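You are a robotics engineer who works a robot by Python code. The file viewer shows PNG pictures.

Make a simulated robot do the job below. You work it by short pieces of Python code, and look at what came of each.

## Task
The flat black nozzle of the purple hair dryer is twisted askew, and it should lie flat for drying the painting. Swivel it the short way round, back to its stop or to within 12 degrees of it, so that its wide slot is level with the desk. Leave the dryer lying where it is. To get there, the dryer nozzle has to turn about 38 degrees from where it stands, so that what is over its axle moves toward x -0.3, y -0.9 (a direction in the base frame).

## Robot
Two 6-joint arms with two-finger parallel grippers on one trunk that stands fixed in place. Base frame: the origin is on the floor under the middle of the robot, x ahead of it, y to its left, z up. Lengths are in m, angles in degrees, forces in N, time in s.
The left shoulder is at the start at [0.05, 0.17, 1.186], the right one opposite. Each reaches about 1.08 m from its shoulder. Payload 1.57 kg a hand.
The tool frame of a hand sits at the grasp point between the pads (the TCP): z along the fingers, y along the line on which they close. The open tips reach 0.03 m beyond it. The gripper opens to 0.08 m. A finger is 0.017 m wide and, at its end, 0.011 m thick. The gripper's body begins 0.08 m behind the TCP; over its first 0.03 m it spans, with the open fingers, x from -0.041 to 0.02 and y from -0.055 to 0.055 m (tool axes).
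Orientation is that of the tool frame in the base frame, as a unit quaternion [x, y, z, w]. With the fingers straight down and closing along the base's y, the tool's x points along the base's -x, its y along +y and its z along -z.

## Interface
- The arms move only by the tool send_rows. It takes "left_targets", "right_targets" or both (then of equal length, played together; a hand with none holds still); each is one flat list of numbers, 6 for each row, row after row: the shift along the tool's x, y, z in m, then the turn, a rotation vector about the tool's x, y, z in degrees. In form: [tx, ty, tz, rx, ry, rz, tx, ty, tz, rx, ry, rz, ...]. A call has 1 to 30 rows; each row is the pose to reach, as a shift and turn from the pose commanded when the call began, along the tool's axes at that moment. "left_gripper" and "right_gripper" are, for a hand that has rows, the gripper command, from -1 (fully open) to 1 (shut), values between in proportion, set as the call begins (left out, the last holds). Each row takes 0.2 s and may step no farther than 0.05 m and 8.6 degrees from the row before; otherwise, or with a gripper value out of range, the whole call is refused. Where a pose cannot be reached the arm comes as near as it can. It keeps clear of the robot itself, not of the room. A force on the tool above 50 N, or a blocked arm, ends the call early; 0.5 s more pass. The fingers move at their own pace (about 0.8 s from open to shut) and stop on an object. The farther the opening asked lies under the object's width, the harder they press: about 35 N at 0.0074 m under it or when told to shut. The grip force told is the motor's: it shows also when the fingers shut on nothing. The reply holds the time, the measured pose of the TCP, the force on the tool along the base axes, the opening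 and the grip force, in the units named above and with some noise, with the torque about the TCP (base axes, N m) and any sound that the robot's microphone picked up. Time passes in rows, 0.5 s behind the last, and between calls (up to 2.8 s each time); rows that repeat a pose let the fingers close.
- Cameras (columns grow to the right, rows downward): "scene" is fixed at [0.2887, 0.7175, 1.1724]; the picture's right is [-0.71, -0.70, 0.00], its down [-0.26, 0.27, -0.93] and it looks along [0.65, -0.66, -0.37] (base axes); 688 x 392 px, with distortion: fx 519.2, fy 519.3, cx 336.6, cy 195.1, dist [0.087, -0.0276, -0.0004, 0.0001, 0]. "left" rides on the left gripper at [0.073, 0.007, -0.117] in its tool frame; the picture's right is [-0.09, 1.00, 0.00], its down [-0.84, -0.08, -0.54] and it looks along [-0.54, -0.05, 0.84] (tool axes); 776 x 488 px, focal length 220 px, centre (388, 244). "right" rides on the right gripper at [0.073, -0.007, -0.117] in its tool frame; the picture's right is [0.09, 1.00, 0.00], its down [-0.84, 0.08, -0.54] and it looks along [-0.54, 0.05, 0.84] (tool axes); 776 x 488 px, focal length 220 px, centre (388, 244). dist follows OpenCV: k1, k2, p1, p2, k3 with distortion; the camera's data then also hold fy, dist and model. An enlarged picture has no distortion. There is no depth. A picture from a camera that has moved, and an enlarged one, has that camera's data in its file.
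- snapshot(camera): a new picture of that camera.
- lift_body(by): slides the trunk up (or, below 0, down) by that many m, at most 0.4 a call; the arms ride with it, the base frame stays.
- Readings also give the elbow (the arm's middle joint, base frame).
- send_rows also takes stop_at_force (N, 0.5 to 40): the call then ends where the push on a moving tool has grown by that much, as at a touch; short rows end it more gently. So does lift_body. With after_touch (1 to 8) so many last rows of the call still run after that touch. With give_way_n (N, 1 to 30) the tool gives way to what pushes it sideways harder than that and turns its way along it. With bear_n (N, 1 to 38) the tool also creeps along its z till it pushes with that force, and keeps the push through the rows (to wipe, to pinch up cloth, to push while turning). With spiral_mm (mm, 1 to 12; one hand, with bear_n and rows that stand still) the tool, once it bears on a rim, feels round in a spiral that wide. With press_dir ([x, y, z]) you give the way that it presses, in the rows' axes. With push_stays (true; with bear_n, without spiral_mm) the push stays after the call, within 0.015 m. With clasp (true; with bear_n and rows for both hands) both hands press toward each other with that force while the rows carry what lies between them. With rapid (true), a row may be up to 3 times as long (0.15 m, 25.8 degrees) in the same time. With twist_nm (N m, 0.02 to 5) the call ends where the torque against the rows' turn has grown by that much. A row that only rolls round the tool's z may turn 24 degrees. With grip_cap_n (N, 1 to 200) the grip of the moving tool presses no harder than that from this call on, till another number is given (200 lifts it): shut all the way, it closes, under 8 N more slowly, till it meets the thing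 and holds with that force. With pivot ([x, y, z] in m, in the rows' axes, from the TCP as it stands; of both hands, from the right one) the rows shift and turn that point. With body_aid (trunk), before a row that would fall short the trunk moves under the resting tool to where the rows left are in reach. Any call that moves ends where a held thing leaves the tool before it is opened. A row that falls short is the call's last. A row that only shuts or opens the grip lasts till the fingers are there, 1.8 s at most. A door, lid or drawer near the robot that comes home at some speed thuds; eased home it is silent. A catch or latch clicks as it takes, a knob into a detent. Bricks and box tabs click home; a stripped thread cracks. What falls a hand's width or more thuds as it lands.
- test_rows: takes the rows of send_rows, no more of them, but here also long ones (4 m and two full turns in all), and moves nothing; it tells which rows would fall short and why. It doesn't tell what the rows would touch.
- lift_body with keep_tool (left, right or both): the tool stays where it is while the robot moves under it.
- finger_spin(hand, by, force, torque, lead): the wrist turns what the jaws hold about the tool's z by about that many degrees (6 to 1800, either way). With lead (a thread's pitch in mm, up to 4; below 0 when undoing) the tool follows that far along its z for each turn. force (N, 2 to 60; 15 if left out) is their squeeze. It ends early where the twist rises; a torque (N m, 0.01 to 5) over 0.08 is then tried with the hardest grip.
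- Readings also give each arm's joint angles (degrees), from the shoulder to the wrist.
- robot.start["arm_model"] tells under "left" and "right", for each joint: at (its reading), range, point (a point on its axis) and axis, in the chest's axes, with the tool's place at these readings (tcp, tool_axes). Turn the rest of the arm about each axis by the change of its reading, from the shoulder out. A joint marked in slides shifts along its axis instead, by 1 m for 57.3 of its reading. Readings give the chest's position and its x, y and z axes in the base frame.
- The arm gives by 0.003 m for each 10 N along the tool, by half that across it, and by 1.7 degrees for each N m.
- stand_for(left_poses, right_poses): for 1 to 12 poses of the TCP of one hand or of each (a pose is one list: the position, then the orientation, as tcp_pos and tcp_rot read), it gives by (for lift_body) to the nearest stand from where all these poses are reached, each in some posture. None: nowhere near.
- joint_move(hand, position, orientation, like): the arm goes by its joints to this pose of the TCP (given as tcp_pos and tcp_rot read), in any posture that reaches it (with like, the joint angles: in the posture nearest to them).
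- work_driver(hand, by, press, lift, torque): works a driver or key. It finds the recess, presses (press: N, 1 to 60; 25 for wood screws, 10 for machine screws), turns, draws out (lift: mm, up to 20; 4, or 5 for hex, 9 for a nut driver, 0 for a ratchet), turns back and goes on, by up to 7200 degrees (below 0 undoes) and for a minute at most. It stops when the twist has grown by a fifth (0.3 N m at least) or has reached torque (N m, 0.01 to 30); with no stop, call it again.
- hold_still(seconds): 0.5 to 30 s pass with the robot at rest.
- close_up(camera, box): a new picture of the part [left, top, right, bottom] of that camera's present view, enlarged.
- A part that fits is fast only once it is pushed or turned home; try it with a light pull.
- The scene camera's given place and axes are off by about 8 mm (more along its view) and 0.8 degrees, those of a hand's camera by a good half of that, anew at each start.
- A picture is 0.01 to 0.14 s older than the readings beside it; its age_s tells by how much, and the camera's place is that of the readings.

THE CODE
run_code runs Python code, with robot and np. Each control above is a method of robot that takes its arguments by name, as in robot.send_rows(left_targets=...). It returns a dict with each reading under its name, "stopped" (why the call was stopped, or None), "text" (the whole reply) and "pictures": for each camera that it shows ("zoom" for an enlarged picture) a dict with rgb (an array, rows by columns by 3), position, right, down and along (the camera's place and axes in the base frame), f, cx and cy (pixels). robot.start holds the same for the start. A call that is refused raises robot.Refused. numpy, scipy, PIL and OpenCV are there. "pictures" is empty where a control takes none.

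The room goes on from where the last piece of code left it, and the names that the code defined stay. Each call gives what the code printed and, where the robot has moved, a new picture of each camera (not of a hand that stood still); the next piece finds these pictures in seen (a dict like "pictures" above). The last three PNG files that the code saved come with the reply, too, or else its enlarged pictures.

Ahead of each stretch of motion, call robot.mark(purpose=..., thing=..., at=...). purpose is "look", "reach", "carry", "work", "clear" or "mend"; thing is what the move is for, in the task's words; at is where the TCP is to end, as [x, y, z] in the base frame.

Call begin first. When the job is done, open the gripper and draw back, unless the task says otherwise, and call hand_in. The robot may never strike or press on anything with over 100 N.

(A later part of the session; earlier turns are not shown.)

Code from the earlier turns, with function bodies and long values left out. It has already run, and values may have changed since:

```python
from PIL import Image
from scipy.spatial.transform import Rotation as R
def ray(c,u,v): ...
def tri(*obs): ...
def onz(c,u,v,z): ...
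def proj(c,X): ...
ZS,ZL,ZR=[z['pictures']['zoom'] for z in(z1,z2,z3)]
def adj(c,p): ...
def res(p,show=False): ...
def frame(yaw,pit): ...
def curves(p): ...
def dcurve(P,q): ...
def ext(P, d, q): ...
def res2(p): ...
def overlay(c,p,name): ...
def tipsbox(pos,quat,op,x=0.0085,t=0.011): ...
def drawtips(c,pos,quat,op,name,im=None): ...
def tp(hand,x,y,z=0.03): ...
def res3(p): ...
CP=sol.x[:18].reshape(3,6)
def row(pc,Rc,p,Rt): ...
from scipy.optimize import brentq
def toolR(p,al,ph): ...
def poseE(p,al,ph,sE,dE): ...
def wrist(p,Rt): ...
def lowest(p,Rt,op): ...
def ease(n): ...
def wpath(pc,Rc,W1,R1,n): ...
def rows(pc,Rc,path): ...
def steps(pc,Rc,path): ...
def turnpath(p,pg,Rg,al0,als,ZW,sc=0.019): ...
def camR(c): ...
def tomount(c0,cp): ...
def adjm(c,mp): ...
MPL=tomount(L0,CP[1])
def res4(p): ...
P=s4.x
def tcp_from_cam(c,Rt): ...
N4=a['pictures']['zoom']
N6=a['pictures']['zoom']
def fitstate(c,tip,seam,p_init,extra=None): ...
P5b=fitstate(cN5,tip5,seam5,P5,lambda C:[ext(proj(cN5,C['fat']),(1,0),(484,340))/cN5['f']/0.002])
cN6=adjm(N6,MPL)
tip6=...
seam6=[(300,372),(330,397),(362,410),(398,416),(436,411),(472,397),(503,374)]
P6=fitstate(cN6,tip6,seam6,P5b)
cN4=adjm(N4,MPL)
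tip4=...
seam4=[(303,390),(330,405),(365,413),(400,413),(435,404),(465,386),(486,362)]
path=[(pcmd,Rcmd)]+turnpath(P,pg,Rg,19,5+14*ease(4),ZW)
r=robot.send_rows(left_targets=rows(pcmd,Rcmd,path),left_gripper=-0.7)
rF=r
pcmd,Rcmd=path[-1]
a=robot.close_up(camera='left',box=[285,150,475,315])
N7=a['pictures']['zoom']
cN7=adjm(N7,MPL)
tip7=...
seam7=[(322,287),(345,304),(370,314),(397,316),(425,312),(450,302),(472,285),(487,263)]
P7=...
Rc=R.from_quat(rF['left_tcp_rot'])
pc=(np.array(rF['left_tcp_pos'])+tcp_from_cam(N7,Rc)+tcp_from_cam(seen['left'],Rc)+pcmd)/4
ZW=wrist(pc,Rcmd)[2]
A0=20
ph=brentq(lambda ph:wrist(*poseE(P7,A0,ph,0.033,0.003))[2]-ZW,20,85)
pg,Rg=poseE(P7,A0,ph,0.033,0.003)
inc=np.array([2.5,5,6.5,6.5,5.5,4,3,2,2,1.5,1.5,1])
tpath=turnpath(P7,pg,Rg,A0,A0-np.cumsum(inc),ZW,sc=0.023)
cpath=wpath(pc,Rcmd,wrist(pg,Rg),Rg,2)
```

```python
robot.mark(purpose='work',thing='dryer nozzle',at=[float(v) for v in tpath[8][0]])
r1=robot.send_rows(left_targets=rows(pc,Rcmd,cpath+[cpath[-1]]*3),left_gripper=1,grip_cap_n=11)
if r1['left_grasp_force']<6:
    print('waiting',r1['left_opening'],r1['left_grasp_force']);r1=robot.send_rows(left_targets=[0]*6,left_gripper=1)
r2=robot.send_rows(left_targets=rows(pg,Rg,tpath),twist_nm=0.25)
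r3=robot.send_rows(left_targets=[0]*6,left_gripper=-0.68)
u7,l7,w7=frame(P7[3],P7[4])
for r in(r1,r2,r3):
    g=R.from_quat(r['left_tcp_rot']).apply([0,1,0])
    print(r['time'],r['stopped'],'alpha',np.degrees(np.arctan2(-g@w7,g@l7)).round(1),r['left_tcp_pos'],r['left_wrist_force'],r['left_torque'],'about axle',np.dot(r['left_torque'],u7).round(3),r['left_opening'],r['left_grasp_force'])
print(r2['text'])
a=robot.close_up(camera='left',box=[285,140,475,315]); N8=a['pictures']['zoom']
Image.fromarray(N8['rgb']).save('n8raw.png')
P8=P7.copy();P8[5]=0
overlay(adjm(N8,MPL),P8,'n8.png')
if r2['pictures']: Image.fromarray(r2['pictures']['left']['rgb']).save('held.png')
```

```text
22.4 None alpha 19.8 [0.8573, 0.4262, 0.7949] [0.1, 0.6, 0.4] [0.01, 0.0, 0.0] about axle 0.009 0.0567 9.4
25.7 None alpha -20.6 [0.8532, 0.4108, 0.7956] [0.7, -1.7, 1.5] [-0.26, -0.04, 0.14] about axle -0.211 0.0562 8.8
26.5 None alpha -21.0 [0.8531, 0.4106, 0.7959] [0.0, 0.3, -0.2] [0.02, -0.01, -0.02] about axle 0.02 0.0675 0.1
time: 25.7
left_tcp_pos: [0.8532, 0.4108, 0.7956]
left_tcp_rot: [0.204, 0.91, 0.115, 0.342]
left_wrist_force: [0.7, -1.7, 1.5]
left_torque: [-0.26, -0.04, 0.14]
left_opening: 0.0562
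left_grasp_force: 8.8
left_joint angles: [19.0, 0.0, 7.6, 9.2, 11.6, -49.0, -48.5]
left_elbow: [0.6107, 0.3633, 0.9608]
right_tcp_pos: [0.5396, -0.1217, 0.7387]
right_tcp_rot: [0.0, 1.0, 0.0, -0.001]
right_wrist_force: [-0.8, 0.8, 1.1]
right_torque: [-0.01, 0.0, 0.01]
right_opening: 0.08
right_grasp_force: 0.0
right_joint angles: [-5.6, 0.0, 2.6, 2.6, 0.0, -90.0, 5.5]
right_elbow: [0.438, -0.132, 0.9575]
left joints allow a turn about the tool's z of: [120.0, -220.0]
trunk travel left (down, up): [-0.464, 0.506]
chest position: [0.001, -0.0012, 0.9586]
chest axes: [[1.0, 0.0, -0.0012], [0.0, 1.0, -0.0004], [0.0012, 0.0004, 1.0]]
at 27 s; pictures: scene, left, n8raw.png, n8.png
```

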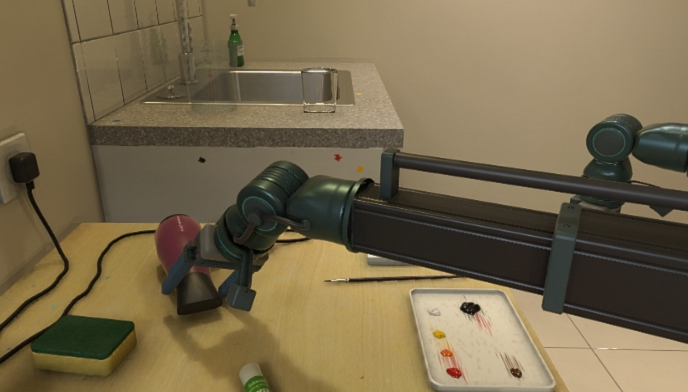

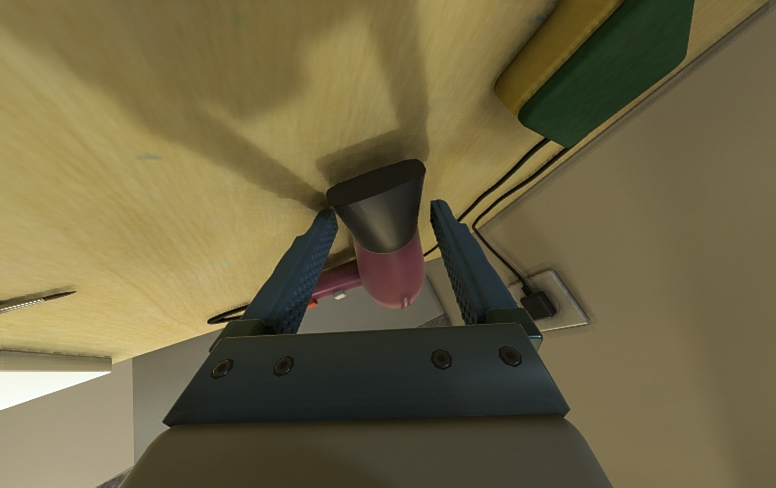

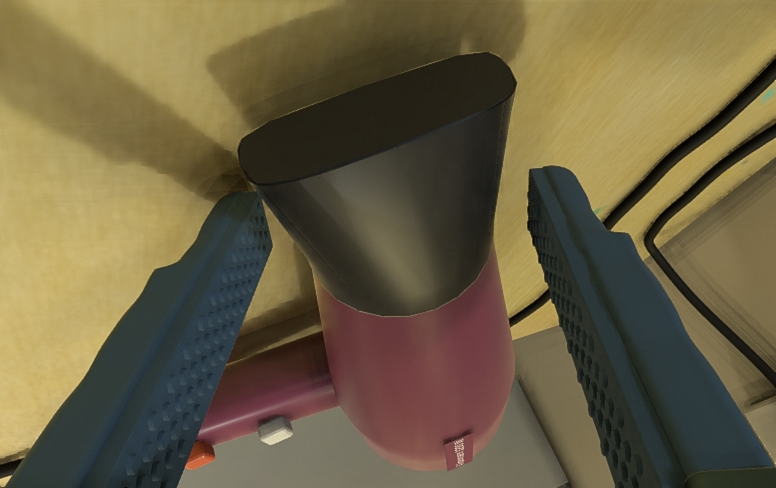

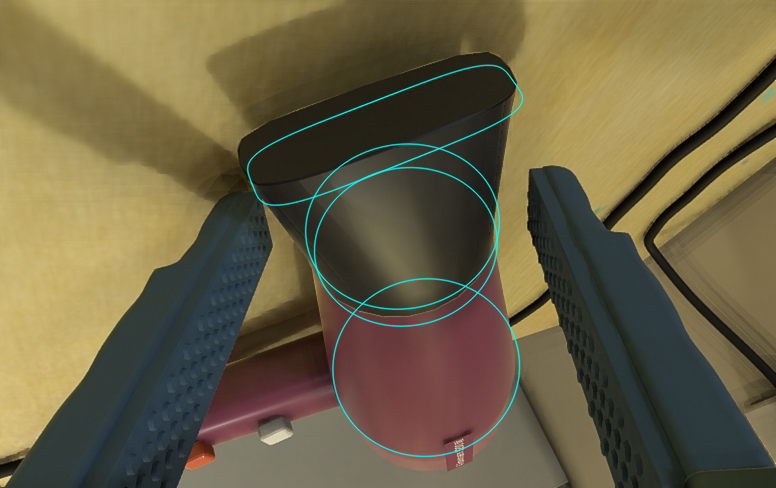

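```python
cN8=adjm(N8,MPL)
tip8=[(238,152),(243,139),(270,122),(320,102),(400,73),(450,57),(472,52),(488,52),(501,59),(513,74),(516,88),(510,98),(480,114),(420,139),(350,165),(300,180),(270,185),(254,183),(243,170)]
seam8=[(335,296),(357,309),(383,316),(410,316),(436,308),(459,295),(478,276)]
P8=fitstate(cN8,tip8,seam8,P8,lambda C:[ext(proj(cN8,C['fat']),(1,0),(514,355))/cN8['f']/0.002,ext(proj(cN8,C['fat']),(-1,0),(327,362))/cN8['f']/0.002])
assert abs(np.degrees(P8[5]))<6
pc,Rc=tpath[-1];ZW=wrist(pc,Rc)[2]
ph=brentq(lambda ph:wrist(*poseE(P7,-21,ph,-0.012,-0.028))[2]-ZW,20,85)
pb,Rb=poseE(P7,-21,ph,-0.012,-0.028)
path=wpath(pc,Rc,wrist(pb,Rb),Rb,5)
print(ph,pb,[lowest(p,Rt,.08).round(4) for p,Rt in path],robot.test_rows(left_targets=rows(pc,Rc,path))['text'])
robot.mark(purpose='clear',thing='dryer nozzle',at=[float(v) for v in pb+[0,0,0.18]])
r=robot.send_rows(left_targets=rows(pc,Rc,path));print(r['stopped'],r['left_tcp_pos'],r['left_wrist_force'])
if r['stopped'] is None:
    r=robot.lift_body(by=0.18);print(r['text'])
a=robot.close_up(camera='scene',box=[130,195,290,335]); E1=a['pictures']['zoom']
a=robot.close_up(camera='scene',box=[165,260,235,330]); E2=a['pictures']['zoom']
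Image.fromarray(np.vstack([ZS['rgb'],E1['rgb']])).save('cmp.png');Image.fromarray(E2['rgb']).save('e2.png')
```

```text
[0.8384 0.4242 0.7694] [-21.5333   7.2091  -1.2974] rms 0.57
50.6666998698634 [0.8002 0.4195 0.8158] [np.float64(0.0028), np.float64(0.0082), np.float64(0.0149), np.float64(0.0208), np.float64(0.0234)] every row is in reach
None [0.7994, 0.4197, 0.8169] [-0.5, -0.2, 1.0]
time: 30.5
left_tcp_pos: [0.8011, 0.4201, 0.9967]
left_tcp_rot: [0.213, 0.881, 0.103, 0.41]
left_wrist_force: [-0.2, 0.1, -0.7]
left_torque: [0.01, 0.02, 0.01]
left_opening: 0.0675
left_grasp_force: 0.1
left_joint angles: [23.1, 0.0, 5.8, 7.4, 24.6, -44.9, -60.6]
left_elbow: [0.5422, 0.3764, 1.1364]
right_tcp_pos: [0.5385, -0.1226, 0.9178]
right_tcp_rot: [0.0, 1.0, 0.0, -0.001]
right_wrist_force: [0.7, 0.6, -1.3]
right_torque: [0.03, -0.03, 0.0]
right_opening: 0.08
right_grasp_force: 0.1
right_joint angles: [-5.6, 0.0, 2.6, 2.6, 0.0, -90.1, 5.6]
right_elbow: [0.4391, -0.1311, 1.1382]
trunk travel left (down, up): [-0.644, 0.326]
chest position: [0.0014, 0.0007, 1.138]
chest axes: [[1.0, 0.0, -0.0012], [0.0, 1.0, -0.0004], [0.0012, 0.0004, 1.0]]
at 30 s; pictures: scene, right, left, cmp.png, e2.png
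```

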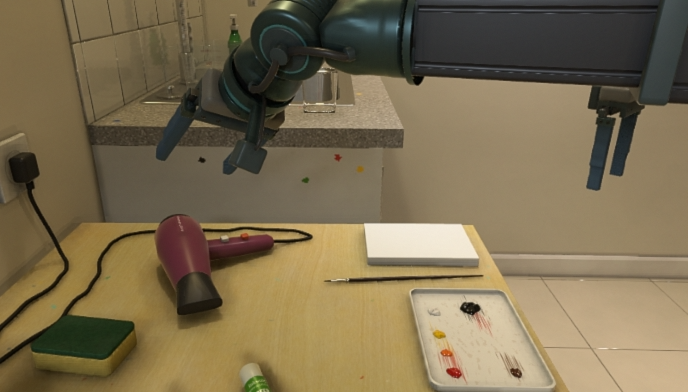

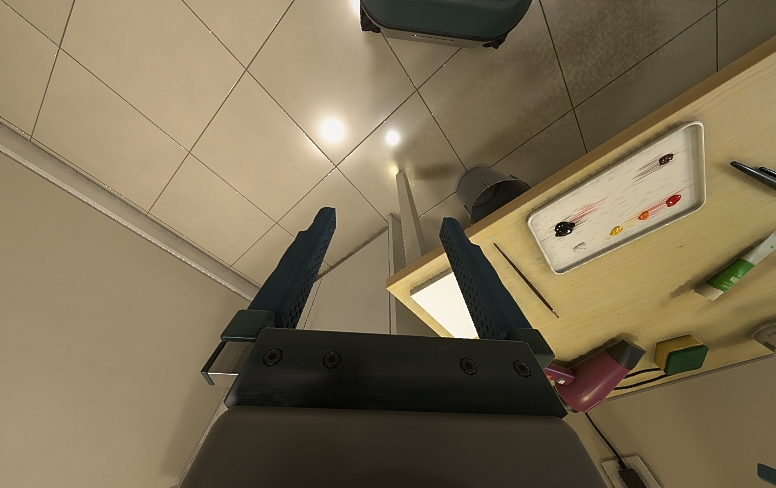

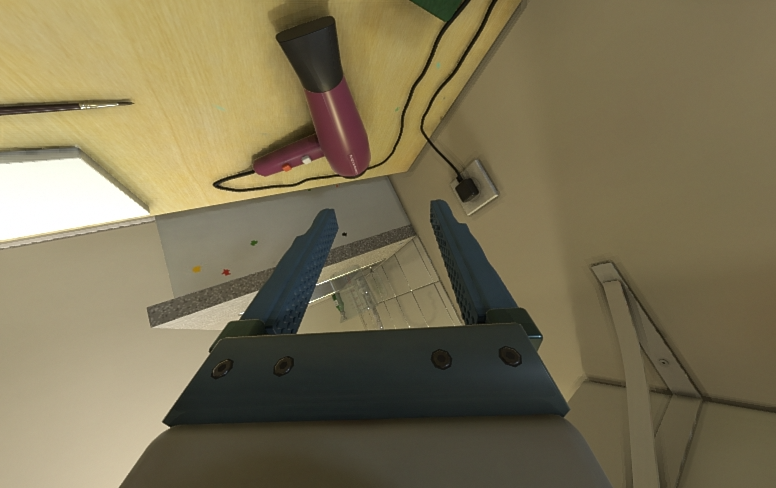

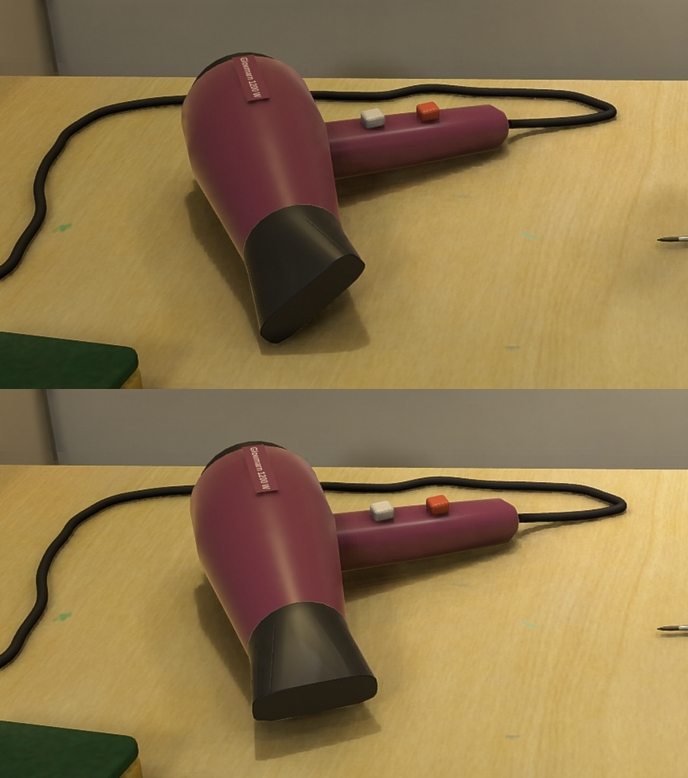

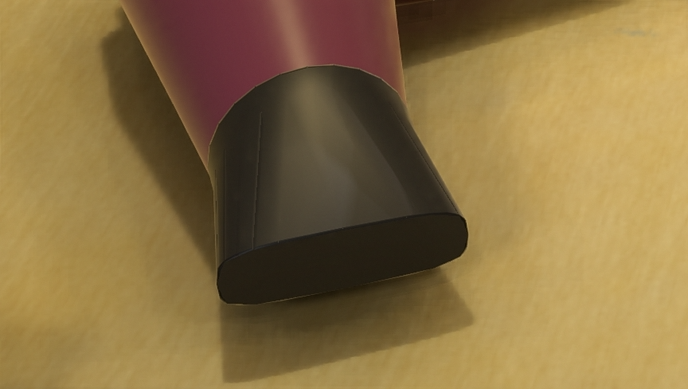

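```python
tipE=[(217,275),(222,262),(250,248),(300,235),(380,219),(425,212),(455,213),(466,222),(468,245),(460,257),(430,269),(370,284),(300,297),(255,304),(230,303),(219,295)]
seamE=[(209,150),(217,124),(238,101),(268,80),(300,68),(333,65),(365,71),(390,86),(405,103)]
PE=fitstate(adj(E2,CP[0]),tipE,seamE,P8)
print('turned',np.degrees(P[5]-PE[5]).round(1),'tip shift',(PE[:3]-P[:3]).round(4),'yaw change',np.degrees(PE[3]-P[3]).round(1))
```

```text
[0.839  0.426  0.7704] [-21.2331   7.3324  -1.6941] rms 0.24
turned 38.5 tip shift [-0.0055  0.0029 -0.0023] yaw change -1.3
at 30 s; pictures: none, as the robot has not moved
```

Request:
hand_in()

```text
Handed in.
```

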